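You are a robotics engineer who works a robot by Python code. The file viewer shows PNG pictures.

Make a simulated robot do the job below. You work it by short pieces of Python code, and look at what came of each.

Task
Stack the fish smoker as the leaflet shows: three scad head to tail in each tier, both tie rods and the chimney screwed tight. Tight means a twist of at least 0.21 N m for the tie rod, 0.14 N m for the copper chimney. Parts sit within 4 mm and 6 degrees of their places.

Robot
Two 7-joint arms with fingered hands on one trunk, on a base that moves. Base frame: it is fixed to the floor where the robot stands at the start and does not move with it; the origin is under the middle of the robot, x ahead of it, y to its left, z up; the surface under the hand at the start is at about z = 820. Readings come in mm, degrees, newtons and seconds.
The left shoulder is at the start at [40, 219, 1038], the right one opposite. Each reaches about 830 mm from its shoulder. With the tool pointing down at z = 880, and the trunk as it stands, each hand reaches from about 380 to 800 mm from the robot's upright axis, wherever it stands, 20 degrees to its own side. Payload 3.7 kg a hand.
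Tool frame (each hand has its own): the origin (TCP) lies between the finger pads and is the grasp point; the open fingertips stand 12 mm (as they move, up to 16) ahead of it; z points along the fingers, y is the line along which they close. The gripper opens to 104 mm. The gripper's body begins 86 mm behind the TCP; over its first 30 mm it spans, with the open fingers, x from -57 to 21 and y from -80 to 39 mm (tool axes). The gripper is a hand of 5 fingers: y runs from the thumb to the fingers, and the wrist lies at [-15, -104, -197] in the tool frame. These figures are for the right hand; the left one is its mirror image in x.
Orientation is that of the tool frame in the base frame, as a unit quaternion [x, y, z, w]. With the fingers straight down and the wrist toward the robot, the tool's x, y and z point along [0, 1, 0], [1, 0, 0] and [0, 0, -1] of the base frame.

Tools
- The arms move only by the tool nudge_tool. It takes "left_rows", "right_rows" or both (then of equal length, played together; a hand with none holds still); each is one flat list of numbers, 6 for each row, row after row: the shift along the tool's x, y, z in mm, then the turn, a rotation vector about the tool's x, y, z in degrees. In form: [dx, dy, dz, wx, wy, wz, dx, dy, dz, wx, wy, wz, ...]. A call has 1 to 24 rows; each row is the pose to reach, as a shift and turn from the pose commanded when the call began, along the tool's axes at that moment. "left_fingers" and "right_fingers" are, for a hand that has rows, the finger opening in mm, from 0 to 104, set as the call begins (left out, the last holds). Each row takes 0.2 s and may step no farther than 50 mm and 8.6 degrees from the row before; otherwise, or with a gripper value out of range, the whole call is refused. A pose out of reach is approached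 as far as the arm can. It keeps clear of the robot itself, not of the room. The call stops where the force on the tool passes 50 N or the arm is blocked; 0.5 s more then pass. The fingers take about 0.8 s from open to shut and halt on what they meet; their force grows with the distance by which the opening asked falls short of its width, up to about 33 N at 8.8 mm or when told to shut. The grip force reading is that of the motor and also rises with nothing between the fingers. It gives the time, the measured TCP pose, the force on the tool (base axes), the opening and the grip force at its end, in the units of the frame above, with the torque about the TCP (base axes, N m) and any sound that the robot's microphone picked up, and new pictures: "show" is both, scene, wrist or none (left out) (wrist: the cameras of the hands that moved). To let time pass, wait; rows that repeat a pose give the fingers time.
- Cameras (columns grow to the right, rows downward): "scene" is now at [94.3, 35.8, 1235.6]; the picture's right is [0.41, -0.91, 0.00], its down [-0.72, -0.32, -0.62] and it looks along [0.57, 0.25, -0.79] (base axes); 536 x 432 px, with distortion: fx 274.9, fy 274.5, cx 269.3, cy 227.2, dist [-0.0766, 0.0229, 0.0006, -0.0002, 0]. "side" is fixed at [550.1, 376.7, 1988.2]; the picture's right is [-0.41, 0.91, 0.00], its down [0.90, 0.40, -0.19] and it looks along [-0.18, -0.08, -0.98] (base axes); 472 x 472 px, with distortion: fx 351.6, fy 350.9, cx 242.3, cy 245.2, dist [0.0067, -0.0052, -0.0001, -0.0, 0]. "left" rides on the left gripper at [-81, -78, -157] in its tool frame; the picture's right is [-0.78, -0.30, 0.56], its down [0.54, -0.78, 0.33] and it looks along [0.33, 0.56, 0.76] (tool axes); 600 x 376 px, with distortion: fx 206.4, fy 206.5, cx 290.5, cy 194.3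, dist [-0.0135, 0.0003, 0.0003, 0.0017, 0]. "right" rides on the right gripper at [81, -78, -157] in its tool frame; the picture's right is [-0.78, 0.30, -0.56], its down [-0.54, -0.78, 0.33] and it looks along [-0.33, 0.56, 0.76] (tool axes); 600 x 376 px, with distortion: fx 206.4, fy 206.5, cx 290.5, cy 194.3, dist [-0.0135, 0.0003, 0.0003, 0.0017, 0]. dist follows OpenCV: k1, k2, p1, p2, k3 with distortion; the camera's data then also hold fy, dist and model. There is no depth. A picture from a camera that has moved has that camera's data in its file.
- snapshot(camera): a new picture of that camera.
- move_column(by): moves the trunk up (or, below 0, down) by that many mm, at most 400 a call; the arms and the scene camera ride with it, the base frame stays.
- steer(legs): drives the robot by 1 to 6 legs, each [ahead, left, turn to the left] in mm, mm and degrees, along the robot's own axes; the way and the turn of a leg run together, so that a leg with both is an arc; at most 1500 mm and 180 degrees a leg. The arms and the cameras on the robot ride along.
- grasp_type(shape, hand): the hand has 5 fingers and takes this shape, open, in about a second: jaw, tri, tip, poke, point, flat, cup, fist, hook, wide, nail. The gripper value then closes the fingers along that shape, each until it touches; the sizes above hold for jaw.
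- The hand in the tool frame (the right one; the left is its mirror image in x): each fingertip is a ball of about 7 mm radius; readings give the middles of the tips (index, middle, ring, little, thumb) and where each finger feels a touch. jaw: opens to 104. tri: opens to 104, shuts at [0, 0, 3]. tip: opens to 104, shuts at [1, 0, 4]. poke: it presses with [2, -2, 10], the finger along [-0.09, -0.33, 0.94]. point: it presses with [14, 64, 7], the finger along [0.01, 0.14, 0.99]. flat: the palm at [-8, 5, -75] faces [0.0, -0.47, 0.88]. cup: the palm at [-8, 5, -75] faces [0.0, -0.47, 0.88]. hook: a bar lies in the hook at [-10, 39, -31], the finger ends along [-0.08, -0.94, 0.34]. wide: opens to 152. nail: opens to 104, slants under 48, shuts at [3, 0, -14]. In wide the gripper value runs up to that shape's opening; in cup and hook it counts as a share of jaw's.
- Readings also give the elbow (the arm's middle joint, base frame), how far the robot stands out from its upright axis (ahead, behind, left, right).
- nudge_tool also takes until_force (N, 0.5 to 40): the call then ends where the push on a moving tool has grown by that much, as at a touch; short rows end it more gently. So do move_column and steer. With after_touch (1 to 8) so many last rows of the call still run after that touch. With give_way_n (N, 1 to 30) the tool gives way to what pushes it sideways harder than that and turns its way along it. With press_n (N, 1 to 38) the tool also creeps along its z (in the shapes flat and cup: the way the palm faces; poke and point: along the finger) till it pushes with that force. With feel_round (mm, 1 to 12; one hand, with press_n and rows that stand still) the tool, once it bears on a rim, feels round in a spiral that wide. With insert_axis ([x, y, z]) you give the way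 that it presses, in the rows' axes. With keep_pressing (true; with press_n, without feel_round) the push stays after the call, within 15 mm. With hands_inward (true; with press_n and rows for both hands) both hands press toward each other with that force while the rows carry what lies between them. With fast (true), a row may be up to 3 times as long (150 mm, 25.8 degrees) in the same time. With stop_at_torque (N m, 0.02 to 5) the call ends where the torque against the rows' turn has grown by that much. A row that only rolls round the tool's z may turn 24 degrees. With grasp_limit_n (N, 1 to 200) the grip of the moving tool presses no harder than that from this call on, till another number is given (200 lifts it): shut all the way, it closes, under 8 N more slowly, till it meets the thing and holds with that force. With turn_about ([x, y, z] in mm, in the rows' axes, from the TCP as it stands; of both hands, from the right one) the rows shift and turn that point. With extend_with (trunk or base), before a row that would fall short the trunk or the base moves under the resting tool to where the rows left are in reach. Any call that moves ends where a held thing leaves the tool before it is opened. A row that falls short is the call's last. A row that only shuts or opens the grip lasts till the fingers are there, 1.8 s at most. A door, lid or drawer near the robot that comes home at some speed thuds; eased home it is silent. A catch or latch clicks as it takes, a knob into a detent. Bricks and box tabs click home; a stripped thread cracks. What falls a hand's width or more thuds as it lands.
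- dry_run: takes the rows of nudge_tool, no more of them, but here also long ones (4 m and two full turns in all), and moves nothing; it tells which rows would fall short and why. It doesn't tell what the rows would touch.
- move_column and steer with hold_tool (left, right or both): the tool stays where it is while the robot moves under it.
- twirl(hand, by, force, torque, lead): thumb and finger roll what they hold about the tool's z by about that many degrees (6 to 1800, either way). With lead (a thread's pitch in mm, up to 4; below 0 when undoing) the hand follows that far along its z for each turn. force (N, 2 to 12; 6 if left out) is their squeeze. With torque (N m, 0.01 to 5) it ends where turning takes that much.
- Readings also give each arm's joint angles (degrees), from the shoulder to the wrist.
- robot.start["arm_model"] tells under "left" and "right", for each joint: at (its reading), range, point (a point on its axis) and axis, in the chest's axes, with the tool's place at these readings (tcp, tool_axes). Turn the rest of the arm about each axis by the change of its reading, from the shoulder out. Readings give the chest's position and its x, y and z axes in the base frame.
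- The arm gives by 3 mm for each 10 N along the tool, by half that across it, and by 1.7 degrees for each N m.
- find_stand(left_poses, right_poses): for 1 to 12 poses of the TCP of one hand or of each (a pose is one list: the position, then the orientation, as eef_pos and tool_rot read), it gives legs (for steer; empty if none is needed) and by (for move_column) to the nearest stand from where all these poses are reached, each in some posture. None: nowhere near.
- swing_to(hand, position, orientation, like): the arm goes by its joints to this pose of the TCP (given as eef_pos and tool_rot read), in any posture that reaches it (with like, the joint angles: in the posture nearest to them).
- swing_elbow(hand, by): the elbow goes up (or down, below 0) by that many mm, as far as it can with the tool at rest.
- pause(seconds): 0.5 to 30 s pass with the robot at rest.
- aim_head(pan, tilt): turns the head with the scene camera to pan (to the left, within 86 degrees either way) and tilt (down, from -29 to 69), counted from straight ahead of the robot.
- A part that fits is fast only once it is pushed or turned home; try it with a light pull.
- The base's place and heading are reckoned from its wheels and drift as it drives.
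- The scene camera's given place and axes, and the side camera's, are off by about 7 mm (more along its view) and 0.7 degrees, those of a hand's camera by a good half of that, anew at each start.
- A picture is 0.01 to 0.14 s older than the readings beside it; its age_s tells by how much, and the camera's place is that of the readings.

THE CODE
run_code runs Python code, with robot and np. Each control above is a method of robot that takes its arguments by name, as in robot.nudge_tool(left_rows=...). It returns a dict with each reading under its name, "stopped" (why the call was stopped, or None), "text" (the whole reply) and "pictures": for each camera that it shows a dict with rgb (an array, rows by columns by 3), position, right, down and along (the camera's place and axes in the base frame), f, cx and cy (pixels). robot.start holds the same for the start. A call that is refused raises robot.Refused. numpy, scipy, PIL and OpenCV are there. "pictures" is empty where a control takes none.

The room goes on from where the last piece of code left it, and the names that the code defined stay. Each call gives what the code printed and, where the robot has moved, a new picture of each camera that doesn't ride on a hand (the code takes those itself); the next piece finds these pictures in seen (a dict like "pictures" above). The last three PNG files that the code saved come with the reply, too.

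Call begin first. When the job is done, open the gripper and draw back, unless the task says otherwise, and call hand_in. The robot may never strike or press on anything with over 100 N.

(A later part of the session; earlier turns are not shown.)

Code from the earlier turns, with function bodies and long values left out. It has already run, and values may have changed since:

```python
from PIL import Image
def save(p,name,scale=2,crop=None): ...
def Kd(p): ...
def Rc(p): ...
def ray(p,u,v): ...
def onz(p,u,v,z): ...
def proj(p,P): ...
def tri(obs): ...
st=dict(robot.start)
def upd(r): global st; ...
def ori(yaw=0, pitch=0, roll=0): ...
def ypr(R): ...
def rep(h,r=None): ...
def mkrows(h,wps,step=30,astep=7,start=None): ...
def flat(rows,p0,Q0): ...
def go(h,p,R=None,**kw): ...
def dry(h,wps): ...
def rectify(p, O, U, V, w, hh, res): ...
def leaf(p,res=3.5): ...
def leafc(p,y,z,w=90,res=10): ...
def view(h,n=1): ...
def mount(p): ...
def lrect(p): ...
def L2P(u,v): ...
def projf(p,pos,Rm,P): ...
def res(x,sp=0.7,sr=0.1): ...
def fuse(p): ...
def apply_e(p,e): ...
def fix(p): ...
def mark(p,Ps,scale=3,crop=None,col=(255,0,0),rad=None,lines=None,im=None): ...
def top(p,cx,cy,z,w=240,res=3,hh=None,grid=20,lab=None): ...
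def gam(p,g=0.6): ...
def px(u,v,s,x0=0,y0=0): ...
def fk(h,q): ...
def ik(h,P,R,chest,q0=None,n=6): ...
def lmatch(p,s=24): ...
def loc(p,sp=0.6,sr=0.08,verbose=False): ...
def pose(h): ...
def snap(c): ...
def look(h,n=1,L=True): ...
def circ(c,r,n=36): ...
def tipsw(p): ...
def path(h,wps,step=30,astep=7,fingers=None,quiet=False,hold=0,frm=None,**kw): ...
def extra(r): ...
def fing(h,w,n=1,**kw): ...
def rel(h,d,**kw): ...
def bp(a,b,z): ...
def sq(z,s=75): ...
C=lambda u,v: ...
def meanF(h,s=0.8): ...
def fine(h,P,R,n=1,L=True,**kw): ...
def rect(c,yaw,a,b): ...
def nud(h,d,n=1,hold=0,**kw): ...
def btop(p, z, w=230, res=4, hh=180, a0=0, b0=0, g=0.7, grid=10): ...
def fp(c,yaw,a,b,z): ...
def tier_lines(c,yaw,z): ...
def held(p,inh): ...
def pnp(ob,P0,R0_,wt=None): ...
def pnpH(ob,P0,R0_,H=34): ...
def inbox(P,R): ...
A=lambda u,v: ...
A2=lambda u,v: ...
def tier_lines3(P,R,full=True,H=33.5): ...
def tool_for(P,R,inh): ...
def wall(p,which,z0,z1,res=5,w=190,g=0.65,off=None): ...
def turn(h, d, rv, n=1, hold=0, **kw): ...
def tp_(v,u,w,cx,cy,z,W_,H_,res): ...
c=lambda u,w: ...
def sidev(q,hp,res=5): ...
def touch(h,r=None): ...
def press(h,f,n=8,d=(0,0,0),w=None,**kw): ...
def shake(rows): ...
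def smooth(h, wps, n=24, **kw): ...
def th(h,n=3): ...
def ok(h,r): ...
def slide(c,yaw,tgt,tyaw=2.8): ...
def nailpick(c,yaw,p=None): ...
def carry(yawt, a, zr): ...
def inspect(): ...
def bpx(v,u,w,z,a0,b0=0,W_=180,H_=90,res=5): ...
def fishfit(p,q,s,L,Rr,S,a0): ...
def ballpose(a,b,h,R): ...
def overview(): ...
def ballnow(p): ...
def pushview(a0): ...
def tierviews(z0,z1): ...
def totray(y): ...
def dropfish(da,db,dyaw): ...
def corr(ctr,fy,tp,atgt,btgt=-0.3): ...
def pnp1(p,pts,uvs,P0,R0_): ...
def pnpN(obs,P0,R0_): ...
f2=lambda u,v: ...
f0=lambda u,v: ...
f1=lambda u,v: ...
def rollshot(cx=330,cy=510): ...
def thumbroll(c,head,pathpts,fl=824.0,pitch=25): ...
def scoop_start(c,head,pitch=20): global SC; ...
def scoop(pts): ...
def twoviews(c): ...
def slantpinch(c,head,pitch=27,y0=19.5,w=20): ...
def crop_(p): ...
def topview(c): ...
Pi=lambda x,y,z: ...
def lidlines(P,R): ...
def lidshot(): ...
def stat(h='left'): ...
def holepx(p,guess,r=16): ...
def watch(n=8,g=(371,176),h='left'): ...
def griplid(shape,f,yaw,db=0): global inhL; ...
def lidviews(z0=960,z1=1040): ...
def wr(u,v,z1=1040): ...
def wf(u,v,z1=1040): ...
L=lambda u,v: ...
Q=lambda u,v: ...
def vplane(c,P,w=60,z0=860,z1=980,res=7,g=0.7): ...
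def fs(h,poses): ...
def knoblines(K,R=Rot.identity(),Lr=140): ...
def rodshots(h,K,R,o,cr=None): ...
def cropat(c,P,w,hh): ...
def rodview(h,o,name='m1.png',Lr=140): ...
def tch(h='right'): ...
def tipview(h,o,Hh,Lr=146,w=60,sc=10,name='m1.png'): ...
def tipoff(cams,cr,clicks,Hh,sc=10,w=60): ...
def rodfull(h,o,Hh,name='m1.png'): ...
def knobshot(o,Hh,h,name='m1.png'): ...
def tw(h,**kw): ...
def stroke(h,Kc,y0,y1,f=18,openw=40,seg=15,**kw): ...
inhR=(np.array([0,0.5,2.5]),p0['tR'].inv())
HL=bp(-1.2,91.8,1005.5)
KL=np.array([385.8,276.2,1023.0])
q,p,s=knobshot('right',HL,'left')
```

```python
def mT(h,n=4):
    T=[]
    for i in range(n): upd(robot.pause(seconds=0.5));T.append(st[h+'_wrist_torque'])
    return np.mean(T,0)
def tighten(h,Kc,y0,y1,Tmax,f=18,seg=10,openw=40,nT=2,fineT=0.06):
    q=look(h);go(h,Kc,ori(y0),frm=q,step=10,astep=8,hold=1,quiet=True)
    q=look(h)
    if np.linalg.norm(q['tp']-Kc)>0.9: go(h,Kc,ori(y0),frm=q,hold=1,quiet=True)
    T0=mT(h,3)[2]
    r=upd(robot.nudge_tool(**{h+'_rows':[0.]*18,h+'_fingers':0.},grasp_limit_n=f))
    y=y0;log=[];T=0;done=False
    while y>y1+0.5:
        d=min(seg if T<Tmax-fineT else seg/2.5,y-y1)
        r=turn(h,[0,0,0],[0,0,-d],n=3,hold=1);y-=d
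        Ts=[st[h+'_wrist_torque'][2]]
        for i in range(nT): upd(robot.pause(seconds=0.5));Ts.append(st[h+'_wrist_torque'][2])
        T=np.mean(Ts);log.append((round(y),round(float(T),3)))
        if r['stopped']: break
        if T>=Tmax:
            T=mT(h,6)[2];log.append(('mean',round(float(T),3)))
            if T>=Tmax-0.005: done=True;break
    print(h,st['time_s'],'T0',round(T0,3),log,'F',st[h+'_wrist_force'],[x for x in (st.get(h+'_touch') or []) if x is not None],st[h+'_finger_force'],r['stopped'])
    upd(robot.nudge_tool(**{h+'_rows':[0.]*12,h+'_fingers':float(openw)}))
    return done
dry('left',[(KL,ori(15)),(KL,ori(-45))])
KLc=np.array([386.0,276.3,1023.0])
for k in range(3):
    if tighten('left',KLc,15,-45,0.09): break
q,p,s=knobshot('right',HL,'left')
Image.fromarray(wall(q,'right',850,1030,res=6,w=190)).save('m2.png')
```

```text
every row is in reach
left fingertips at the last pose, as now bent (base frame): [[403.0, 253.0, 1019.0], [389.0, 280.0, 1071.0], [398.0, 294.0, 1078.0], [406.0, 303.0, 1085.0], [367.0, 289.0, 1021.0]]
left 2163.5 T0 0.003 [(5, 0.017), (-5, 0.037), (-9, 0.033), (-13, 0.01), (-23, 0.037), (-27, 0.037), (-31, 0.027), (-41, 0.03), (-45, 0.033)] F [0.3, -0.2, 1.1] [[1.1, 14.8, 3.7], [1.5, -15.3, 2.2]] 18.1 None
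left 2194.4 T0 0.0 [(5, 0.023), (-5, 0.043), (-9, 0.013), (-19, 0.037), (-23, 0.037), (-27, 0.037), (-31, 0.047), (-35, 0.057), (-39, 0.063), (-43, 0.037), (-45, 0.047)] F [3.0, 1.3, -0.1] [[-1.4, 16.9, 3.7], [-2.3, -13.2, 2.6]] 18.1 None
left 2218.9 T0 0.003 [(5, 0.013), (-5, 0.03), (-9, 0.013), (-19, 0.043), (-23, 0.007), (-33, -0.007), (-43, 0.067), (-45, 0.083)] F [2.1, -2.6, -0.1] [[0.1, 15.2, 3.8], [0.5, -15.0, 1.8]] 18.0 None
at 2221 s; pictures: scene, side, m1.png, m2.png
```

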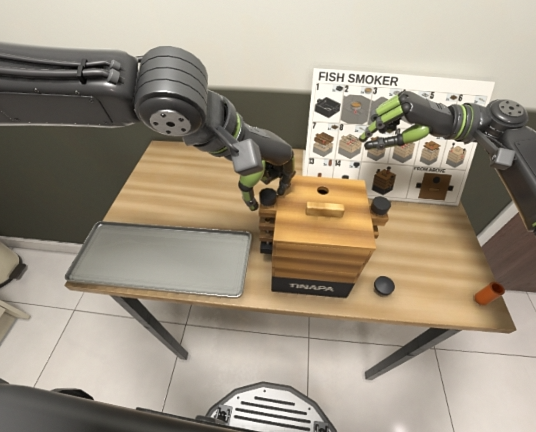

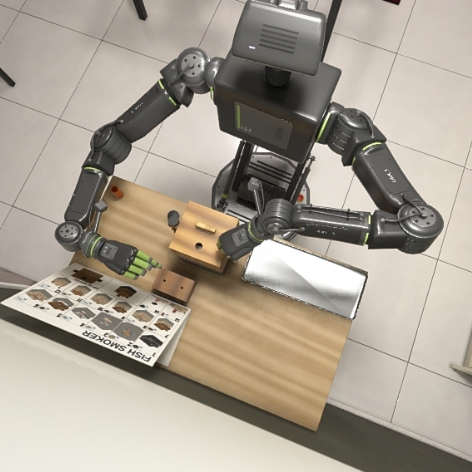

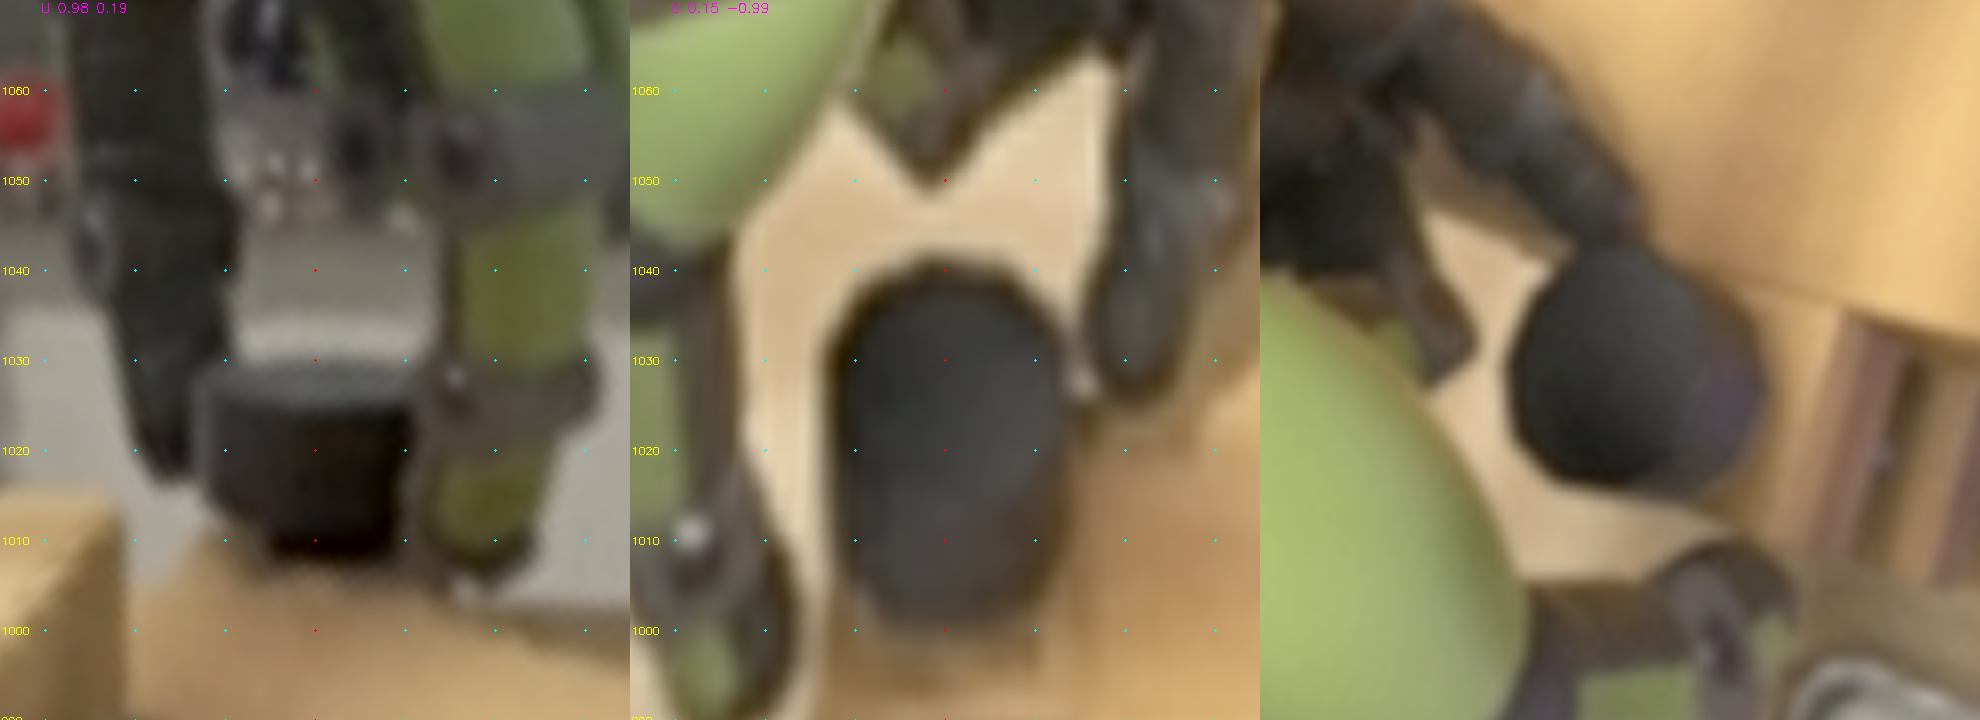

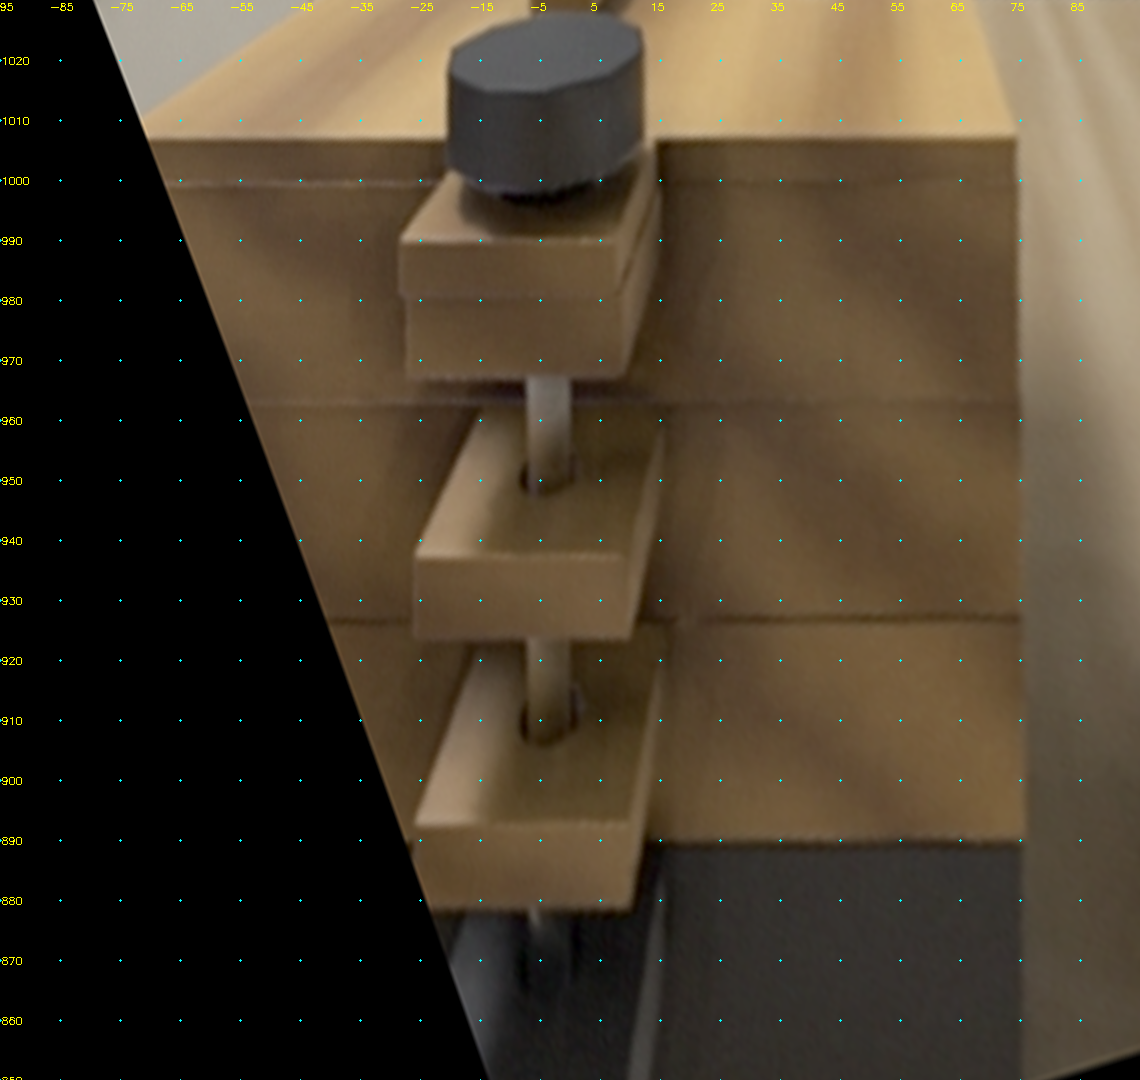

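```python
def leftaside():
    nud('left',[0,0,45],n=3);go('left',(430,390,1060),ori(-62,45),quiet=True)
def rightaside():
    nud('right',[0,0,45],n=3);go('right',(440,-20,1060),ori(65,45),quiet=True)
def to_knob(h,Kc,yaw):
    path(h,[(pose(h)[0]*[1,1,0]+[0,0,1085],None),(Kc+[0,0,55],ori(yaw))],fingers=42,quiet=True)
    q=fine(h,Kc+[0,0,25],ori(yaw))
leftaside()
KRc=np.array([394.7,91.5,1023.0])
to_knob('right',KRc,45)
for k in range(3):
    if tighten('right',KRc,45,-15,0.10): break
p=look('left');Image.fromarray(wall(p,'left',850,1030,res=6,w=190)).save('m2.png')
```

```text
at [ 394.5   90.9 1046.7] [45.1 -0.1 -0.2]
right 2252.0 T0 -0.017 [(35, 0.06), (31, 0.033), (21, 0.023), (11, 0.04), (1, 0.04), (-9, 0.057), (-13, 0.04), (-15, 0.063)] F [1.9, -1.4, 0.4] [[0.4, 15.0, 4.1], [1.1, -15.7, 2.7]] 18.1 None
right 2287.8 T0 0.007 [(35, 0.063), (31, 0.06), (27, 0.077), (23, 0.073), (19, 0.07), (15, 0.08), (11, 0.067), (7, 0.093), (3, 0.107), ('mean', 0.09), (-1, 0.083), (-5, 0.107), ('mean', 0.098)] F [-1.2, 3.7, -0.4] [[-0.4, 14.8, 4.2], [-0.9, -15.4, 3.5]] 18.0 None
at 2290 s; pictures: scene, side, m2.png
```

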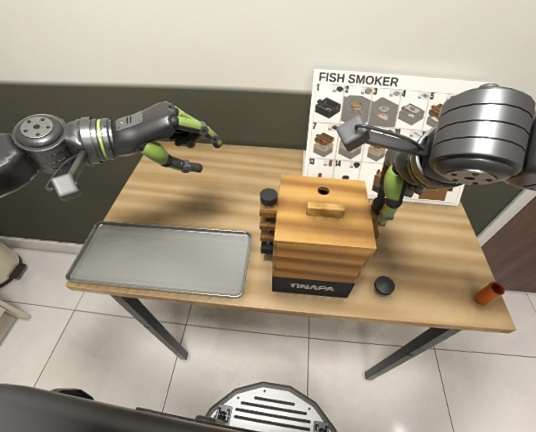

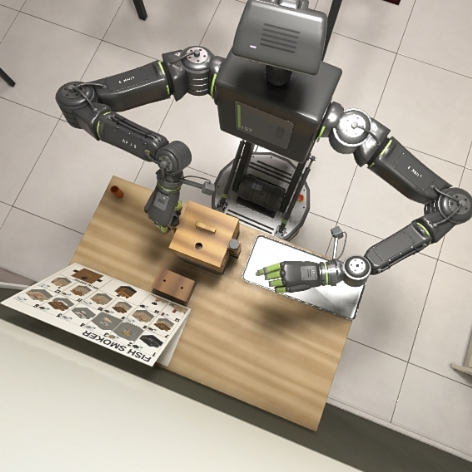

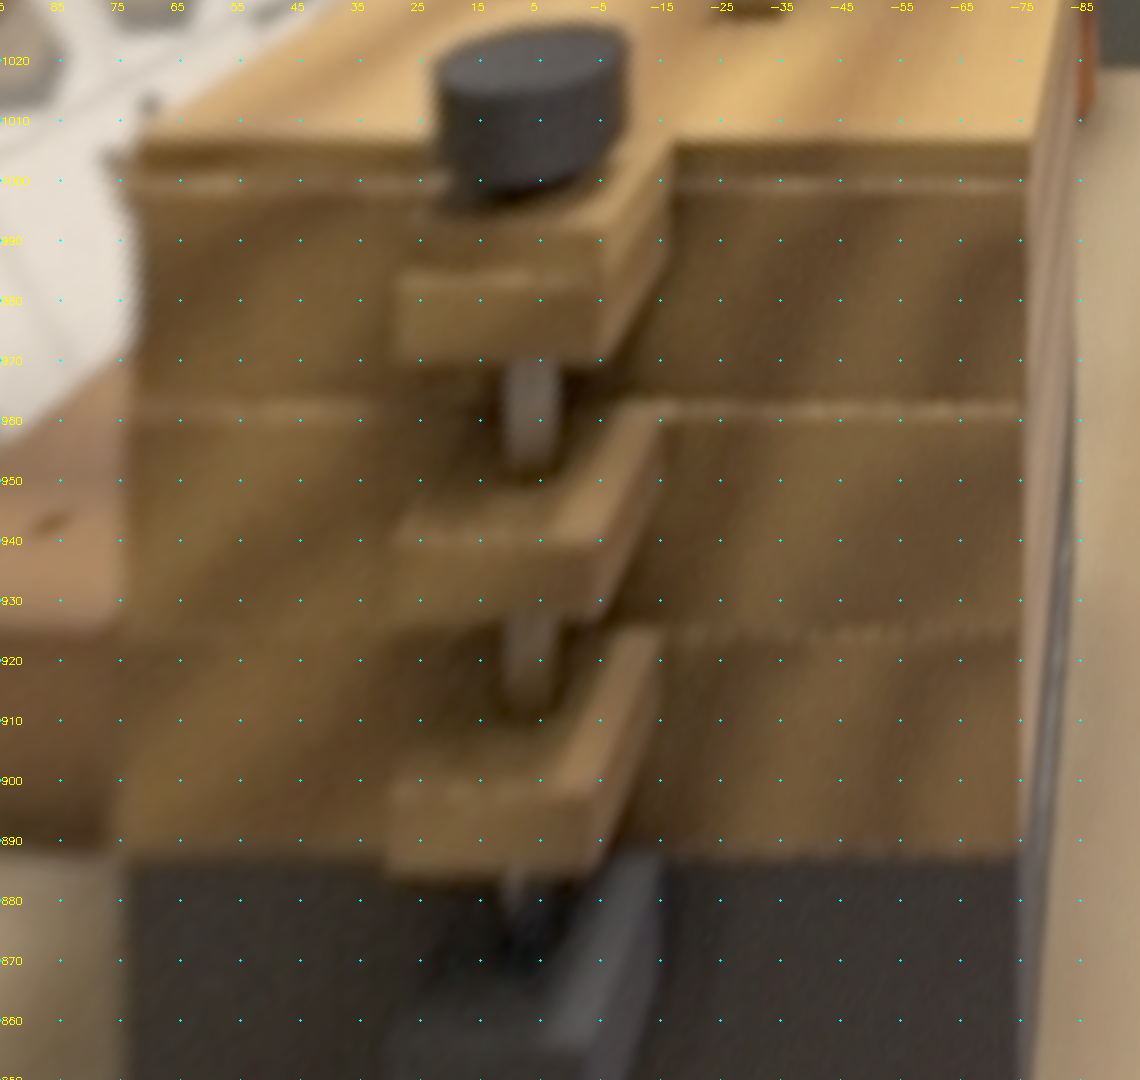

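```python
rightaside()
to_knob('left',KLc,15)
for k in range(3):
    if tighten('left',KLc,15,-45,0.17,f=24,fineT=0.025): break
q=look('right');Image.fromarray(wall(q,'right',850,1030,res=5,w=190)).save('m1.png')
leftaside()
to_knob('right',KRc,45)
for k in range(3):
    if tighten('right',KRc,45,-15,0.20,f=24,fineT=0.025): break
p=look('left');Image.fromarray(wall(p,'left',850,1030,res=5,w=190)).save('m2.png')
```

```text
at [ 385.2  276.4 1048.2] [15.  -0.1  0.2]
left 2322.3 T0 0.0 [(5, 0.07), (-5, 0.1), (-15, 0.097), (-25, 0.107), (-35, 0.123), (-45, 0.17), ('mean', 0.148)] F [2.9, 2.8, 0.1] [[-1.0, 16.3, 3.6], [-0.9, -14.1, 2.1]] 23.9 None
left 2348.1 T0 0.003 [(5, 0.157), (1, 0.163), (-3, 0.16), (-7, 0.187), ('mean', 0.055), (-17, 0.173), ('mean', 0.192)] F [1.4, 1.7, 0.7] [[-1.3, 16.8, 4.6], [-0.4, -14.0, 2.7]] 24.4 None
at [ 394.4   91.7 1047.8] [45.   0.1  0.2]
right 2376.6 T0 -0.01 [(35, 0.12), (25, 0.113), (15, 0.15), (5, 0.15), (-5, 0.143), (-15, 0.19)] F [2.2, 4.2, -0.6] [[-0.1, 15.3, 3.9], [-1.6, -15.1, 2.7]] 23.9 None
right 2398.7 T0 -0.003 [(35, 0.073), (25, 0.203), ('mean', 0.172), (15, 0.227), ('mean', 0.23)] F [2.2, -1.5, -0.2] [[0.5, 16.4, 4.0], [1.1, -13.5, 3.1]] 23.8 None
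at 2401 s; pictures: scene, side, m1.png, m2.png
```

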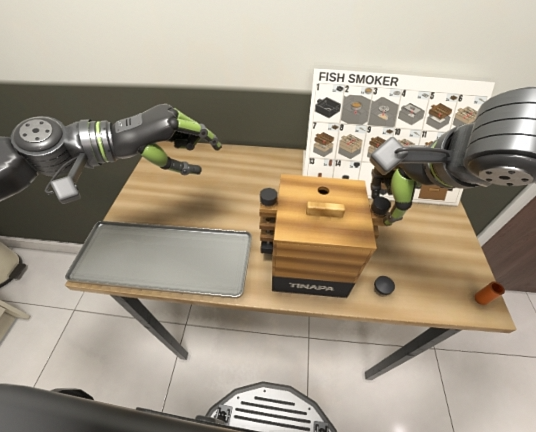

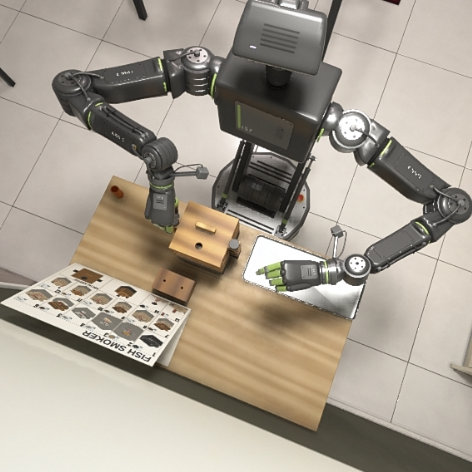

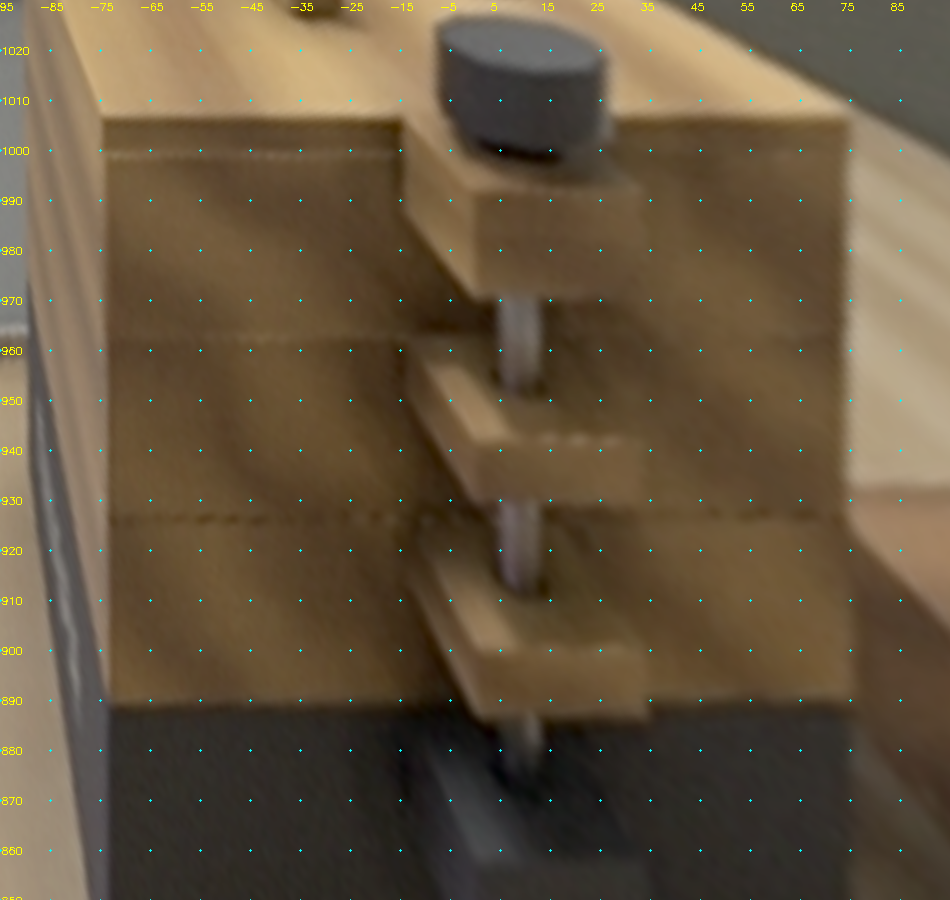

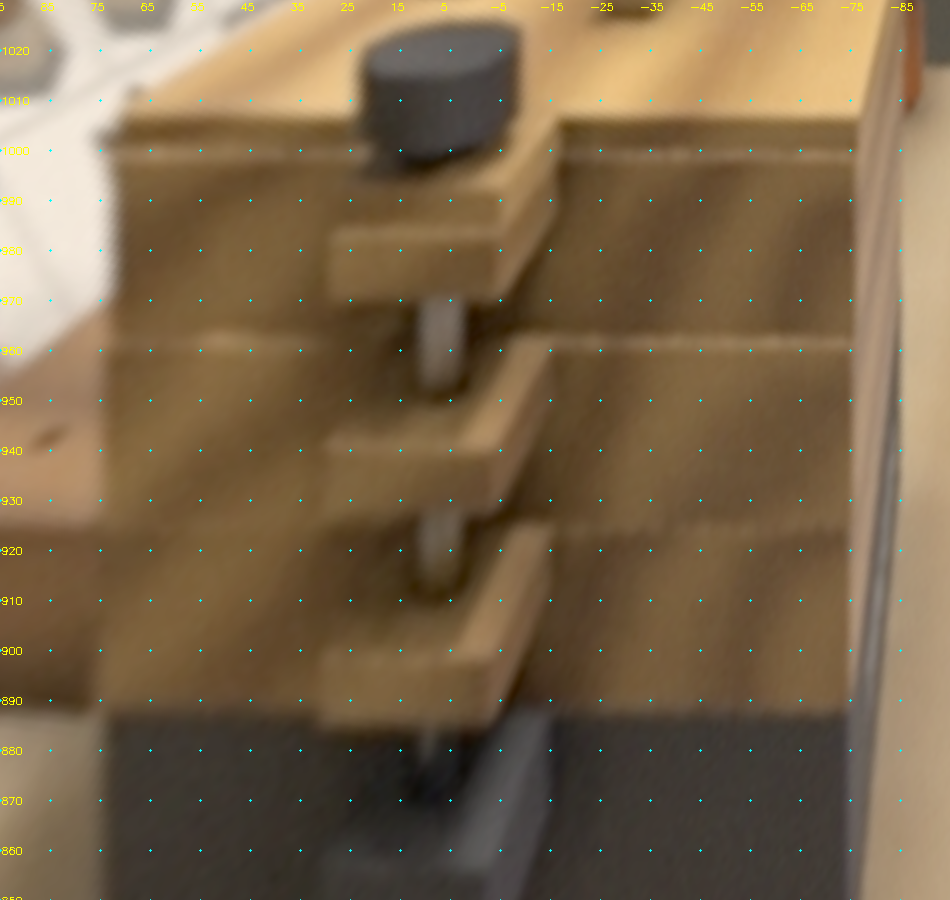

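```python
rightaside()
to_knob('left',KLc,15)
for k in range(3):
    if tighten('left',KLc,15,-45,0.275,f=28,fineT=0.05,seg=8): break
q=look('right');Image.fromarray(wall(q,'right',850,1030,res=5,w=190)).save('m1.png')
leftaside()
to_knob('right',KRc,45)
for k in range(3):
    if tighten('right',KRc,45,-15,0.28,f=28,fineT=0.05,seg=8): break
p=look('left');Image.fromarray(wall(p,'left',850,1030,res=5,w=190)).save('m2.png')
```

```text
at [ 385.9  276.4 1048.2] [15.  -0.2 -0. ]
left 2442.2 T0 -0.003 [(7, 0.05), (-1, 0.213), (-9, 0.213), (-17, 0.22), (-25, 0.247), (-28, 0.253), (-31, 0.25), (-35, 0.253), (-38, 0.26), (-41, 0.27), (-44, 0.293), ('mean', 0.293)] F [3.3, -1.8, 0.2] [[-0.3, 15.3, 4.2], [0.1, -14.6, 1.8]] 28.4 None
at [ 395.5   90.7 1048.3] [45.  -0.2 -0.1]
right 2477.7 T0 0.02 [(37, 0.097), (29, 0.247), (26, 0.24), (23, 0.26), (19, 0.273), (16, 0.24), (13, 0.25), (10, 0.277), (7, 0.293), ('mean', 0.277)] F [2.8, 1.4, -0.4] [[-0.5, 15.2, 3.6], [0.3, -13.9, 1.7]] 28.2 None
at 2480 s; pictures: scene, side, m1.png, m2.png
```

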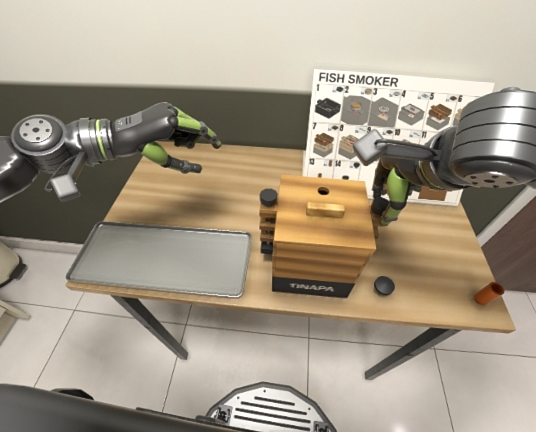

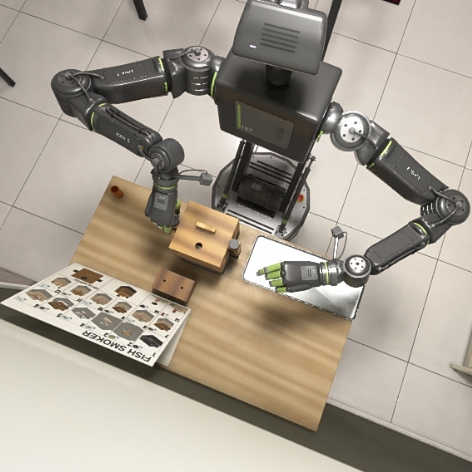

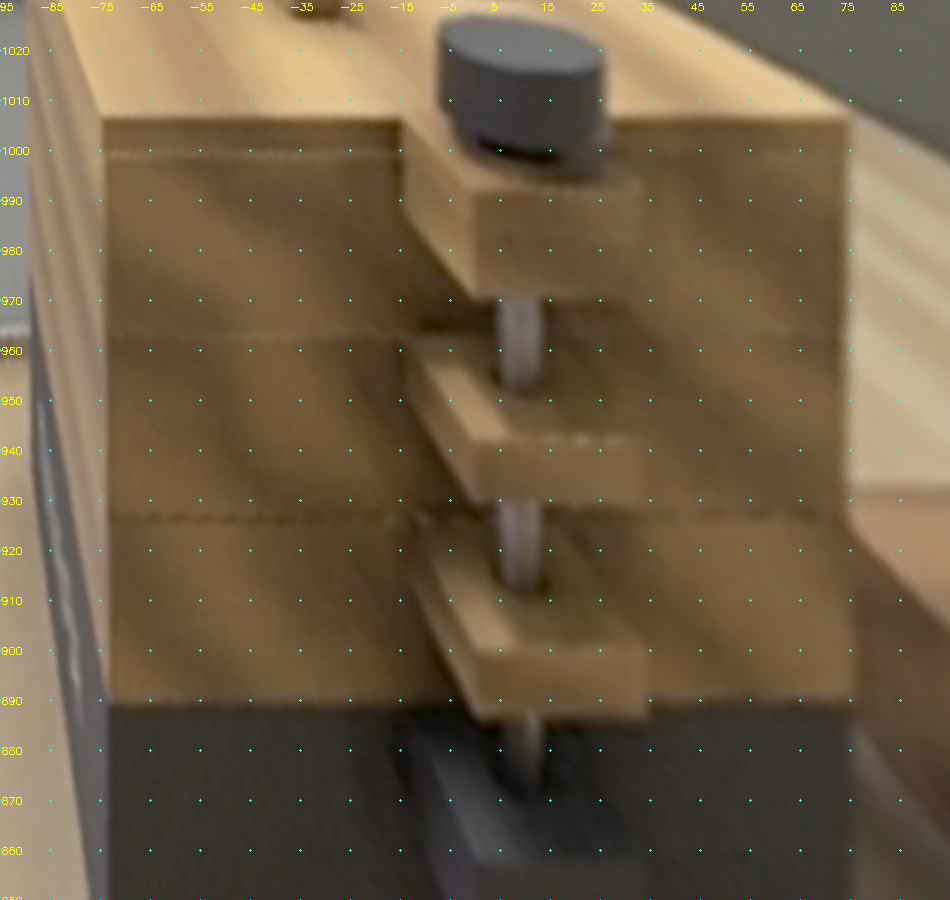

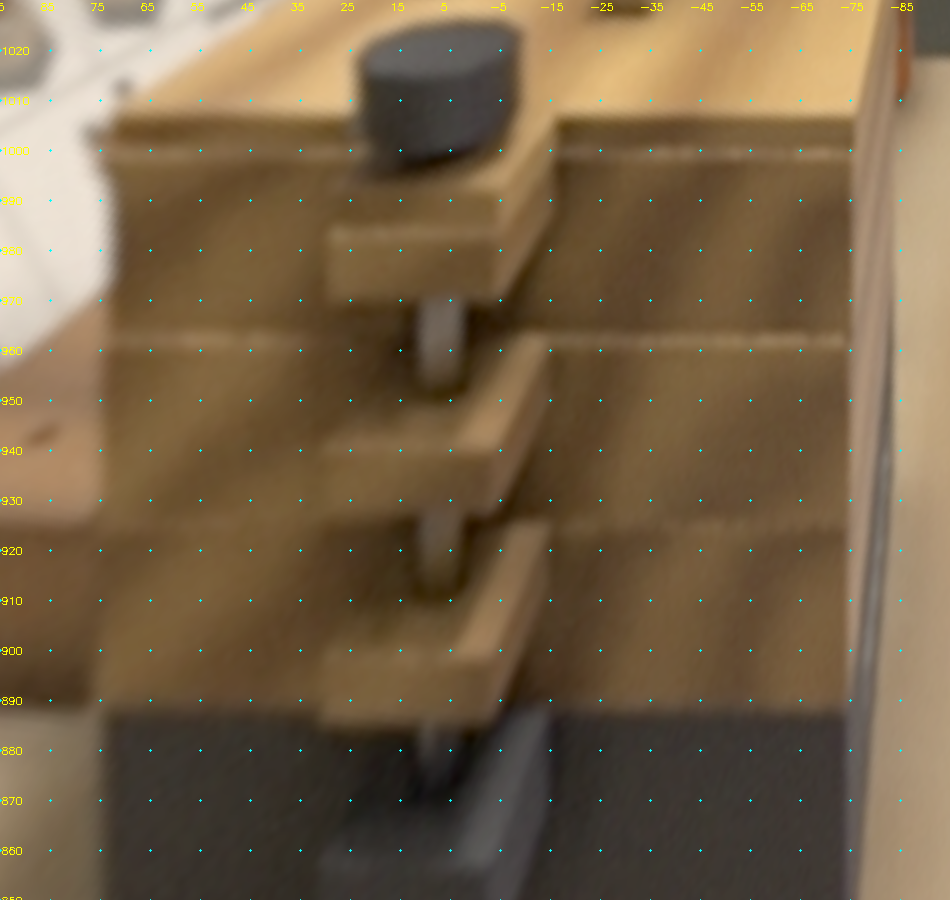

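```python
nud('right',[0,0,45],n=3)
path('right',[((420,0,1060),ori(30,20)),((450,-170,960),ori(10,45))],fingers=5,hold=1)
q1=look('right');print(q1['position'])
save(q1,'m1.png',3)
```

```text
right t 2484.9 pos [ 448.3 -169.6  959.9] ypr [10.2 45.   0.1] F [0.1, 0.0, -0.5] T [-0.01, 0.0, -0.01] w 5.8 gf 0.1 stop None
[ 268.5 -115.1 1013.2]
at 2485 s; pictures: scene, side, m1.png
```

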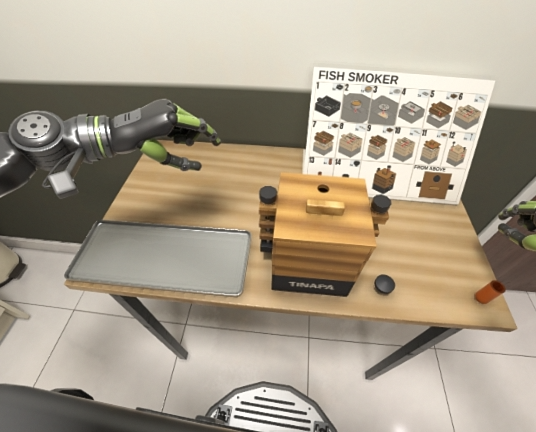

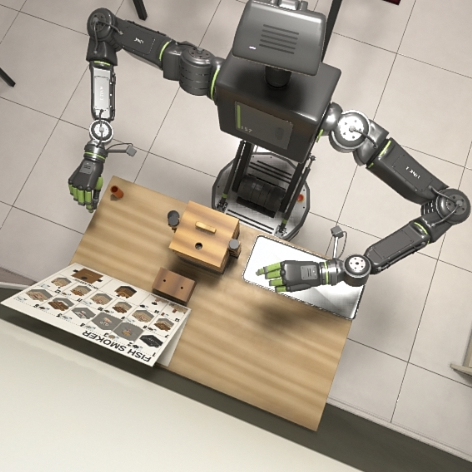

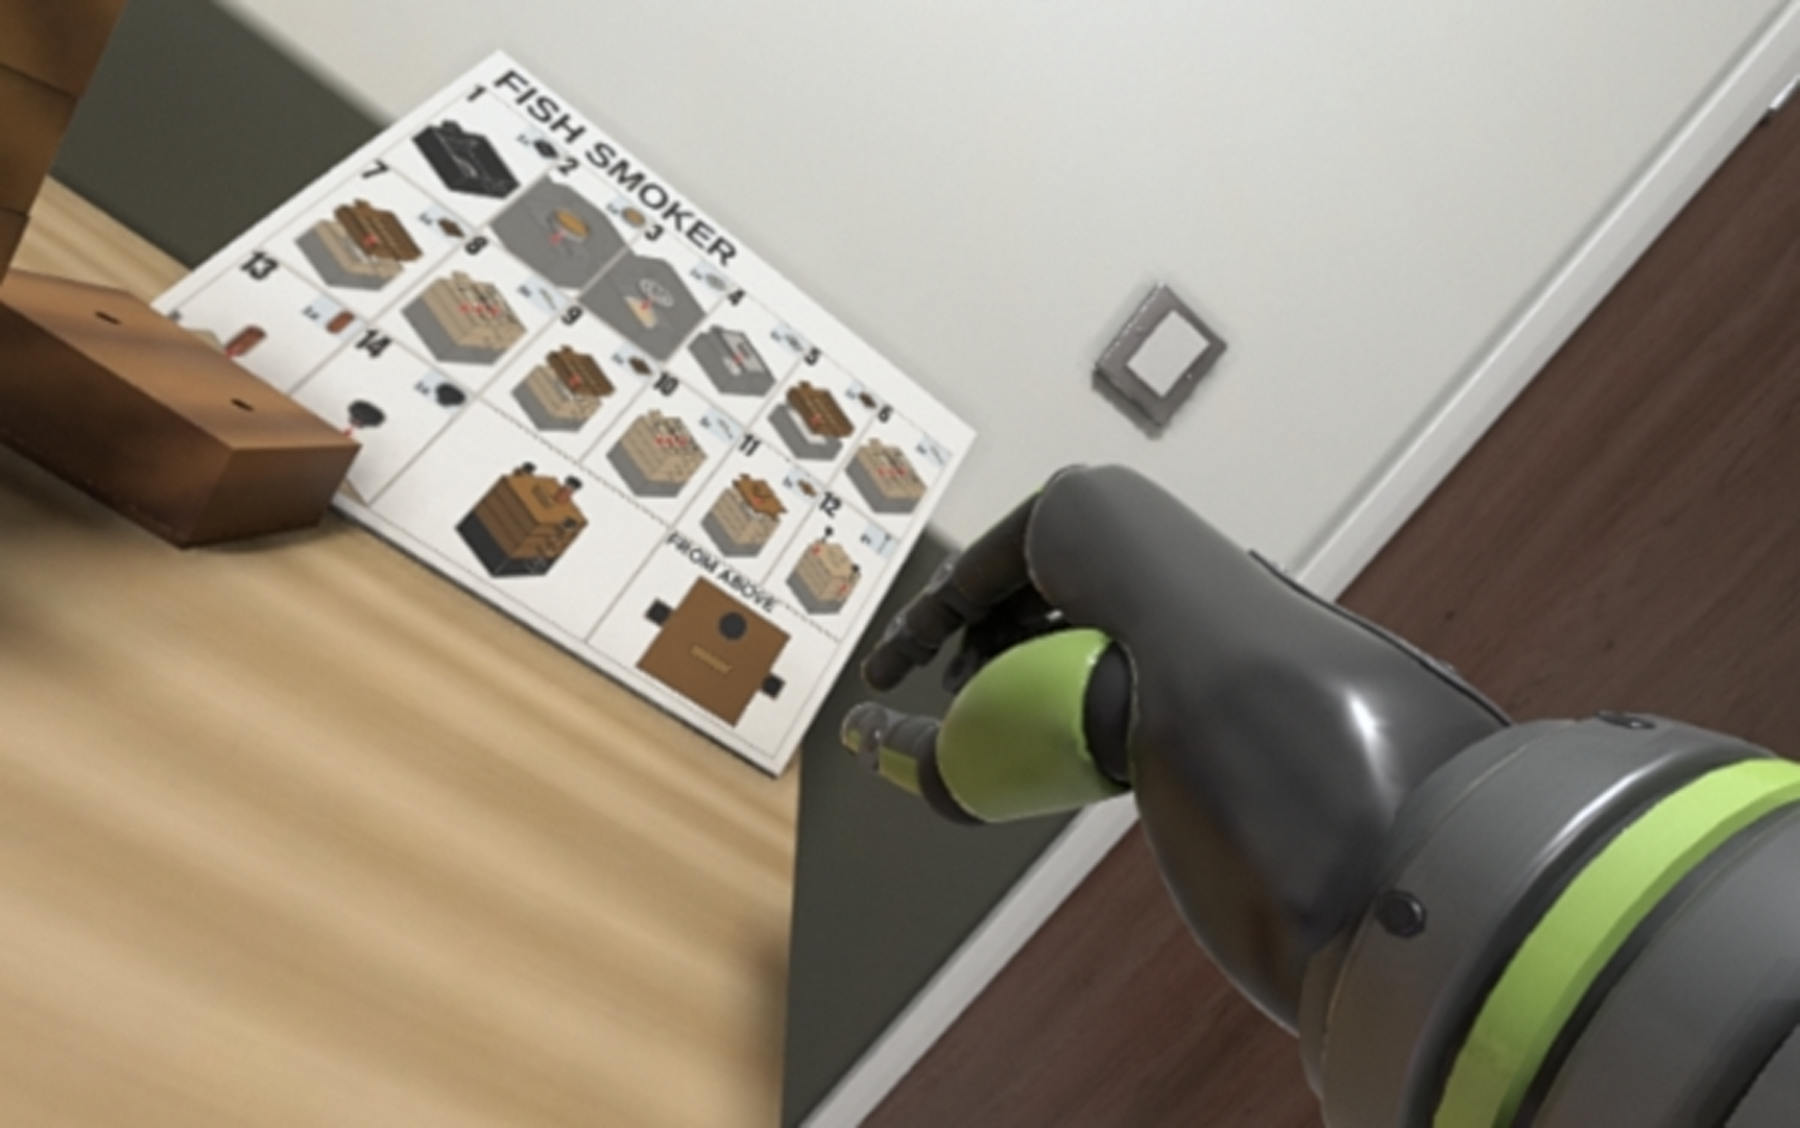

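```python
dry('right',[((450,-170,960),ori(75,45)),((450,-175,895),ori(78,45))])
path('right',[((450,-170,960),ori(75,45)),((450,-175,895),ori(78,45))],hold=1)
q2=look('right');print(q2['position'])
save(q2,'m1.png',3)
s=loc(fix(snap('scene')),3,0.3)
Image.fromarray(np.hstack([vplane(q2,(353,-180),60,810,900,9),vplane(s,(353,-180),60,810,900,9),vplane(q2,(349,33),60,810,900,9)])).save('m2.png')
```

```text
every row is in reach
right fingertips at the last pose, as now bent (base frame): [[452.0, -171.0, 899.0], [452.0, -218.0, 925.0], [466.0, -230.0, 929.0], [476.0, -236.0, 932.0], [450.0, -186.0, 885.0]]
right t 2489.1 pos [ 452.6 -175.8  893.9] ypr [78.1 44.9 -0. ] F [-1.0, -0.3, 0.2] T [-0.03, 0.0, 0.0] w 5.8 gf 0.0 stop None
[ 333.7 -319.9  947.3]
at 2490 s; pictures: scene, side, m1.png, m2.png
```

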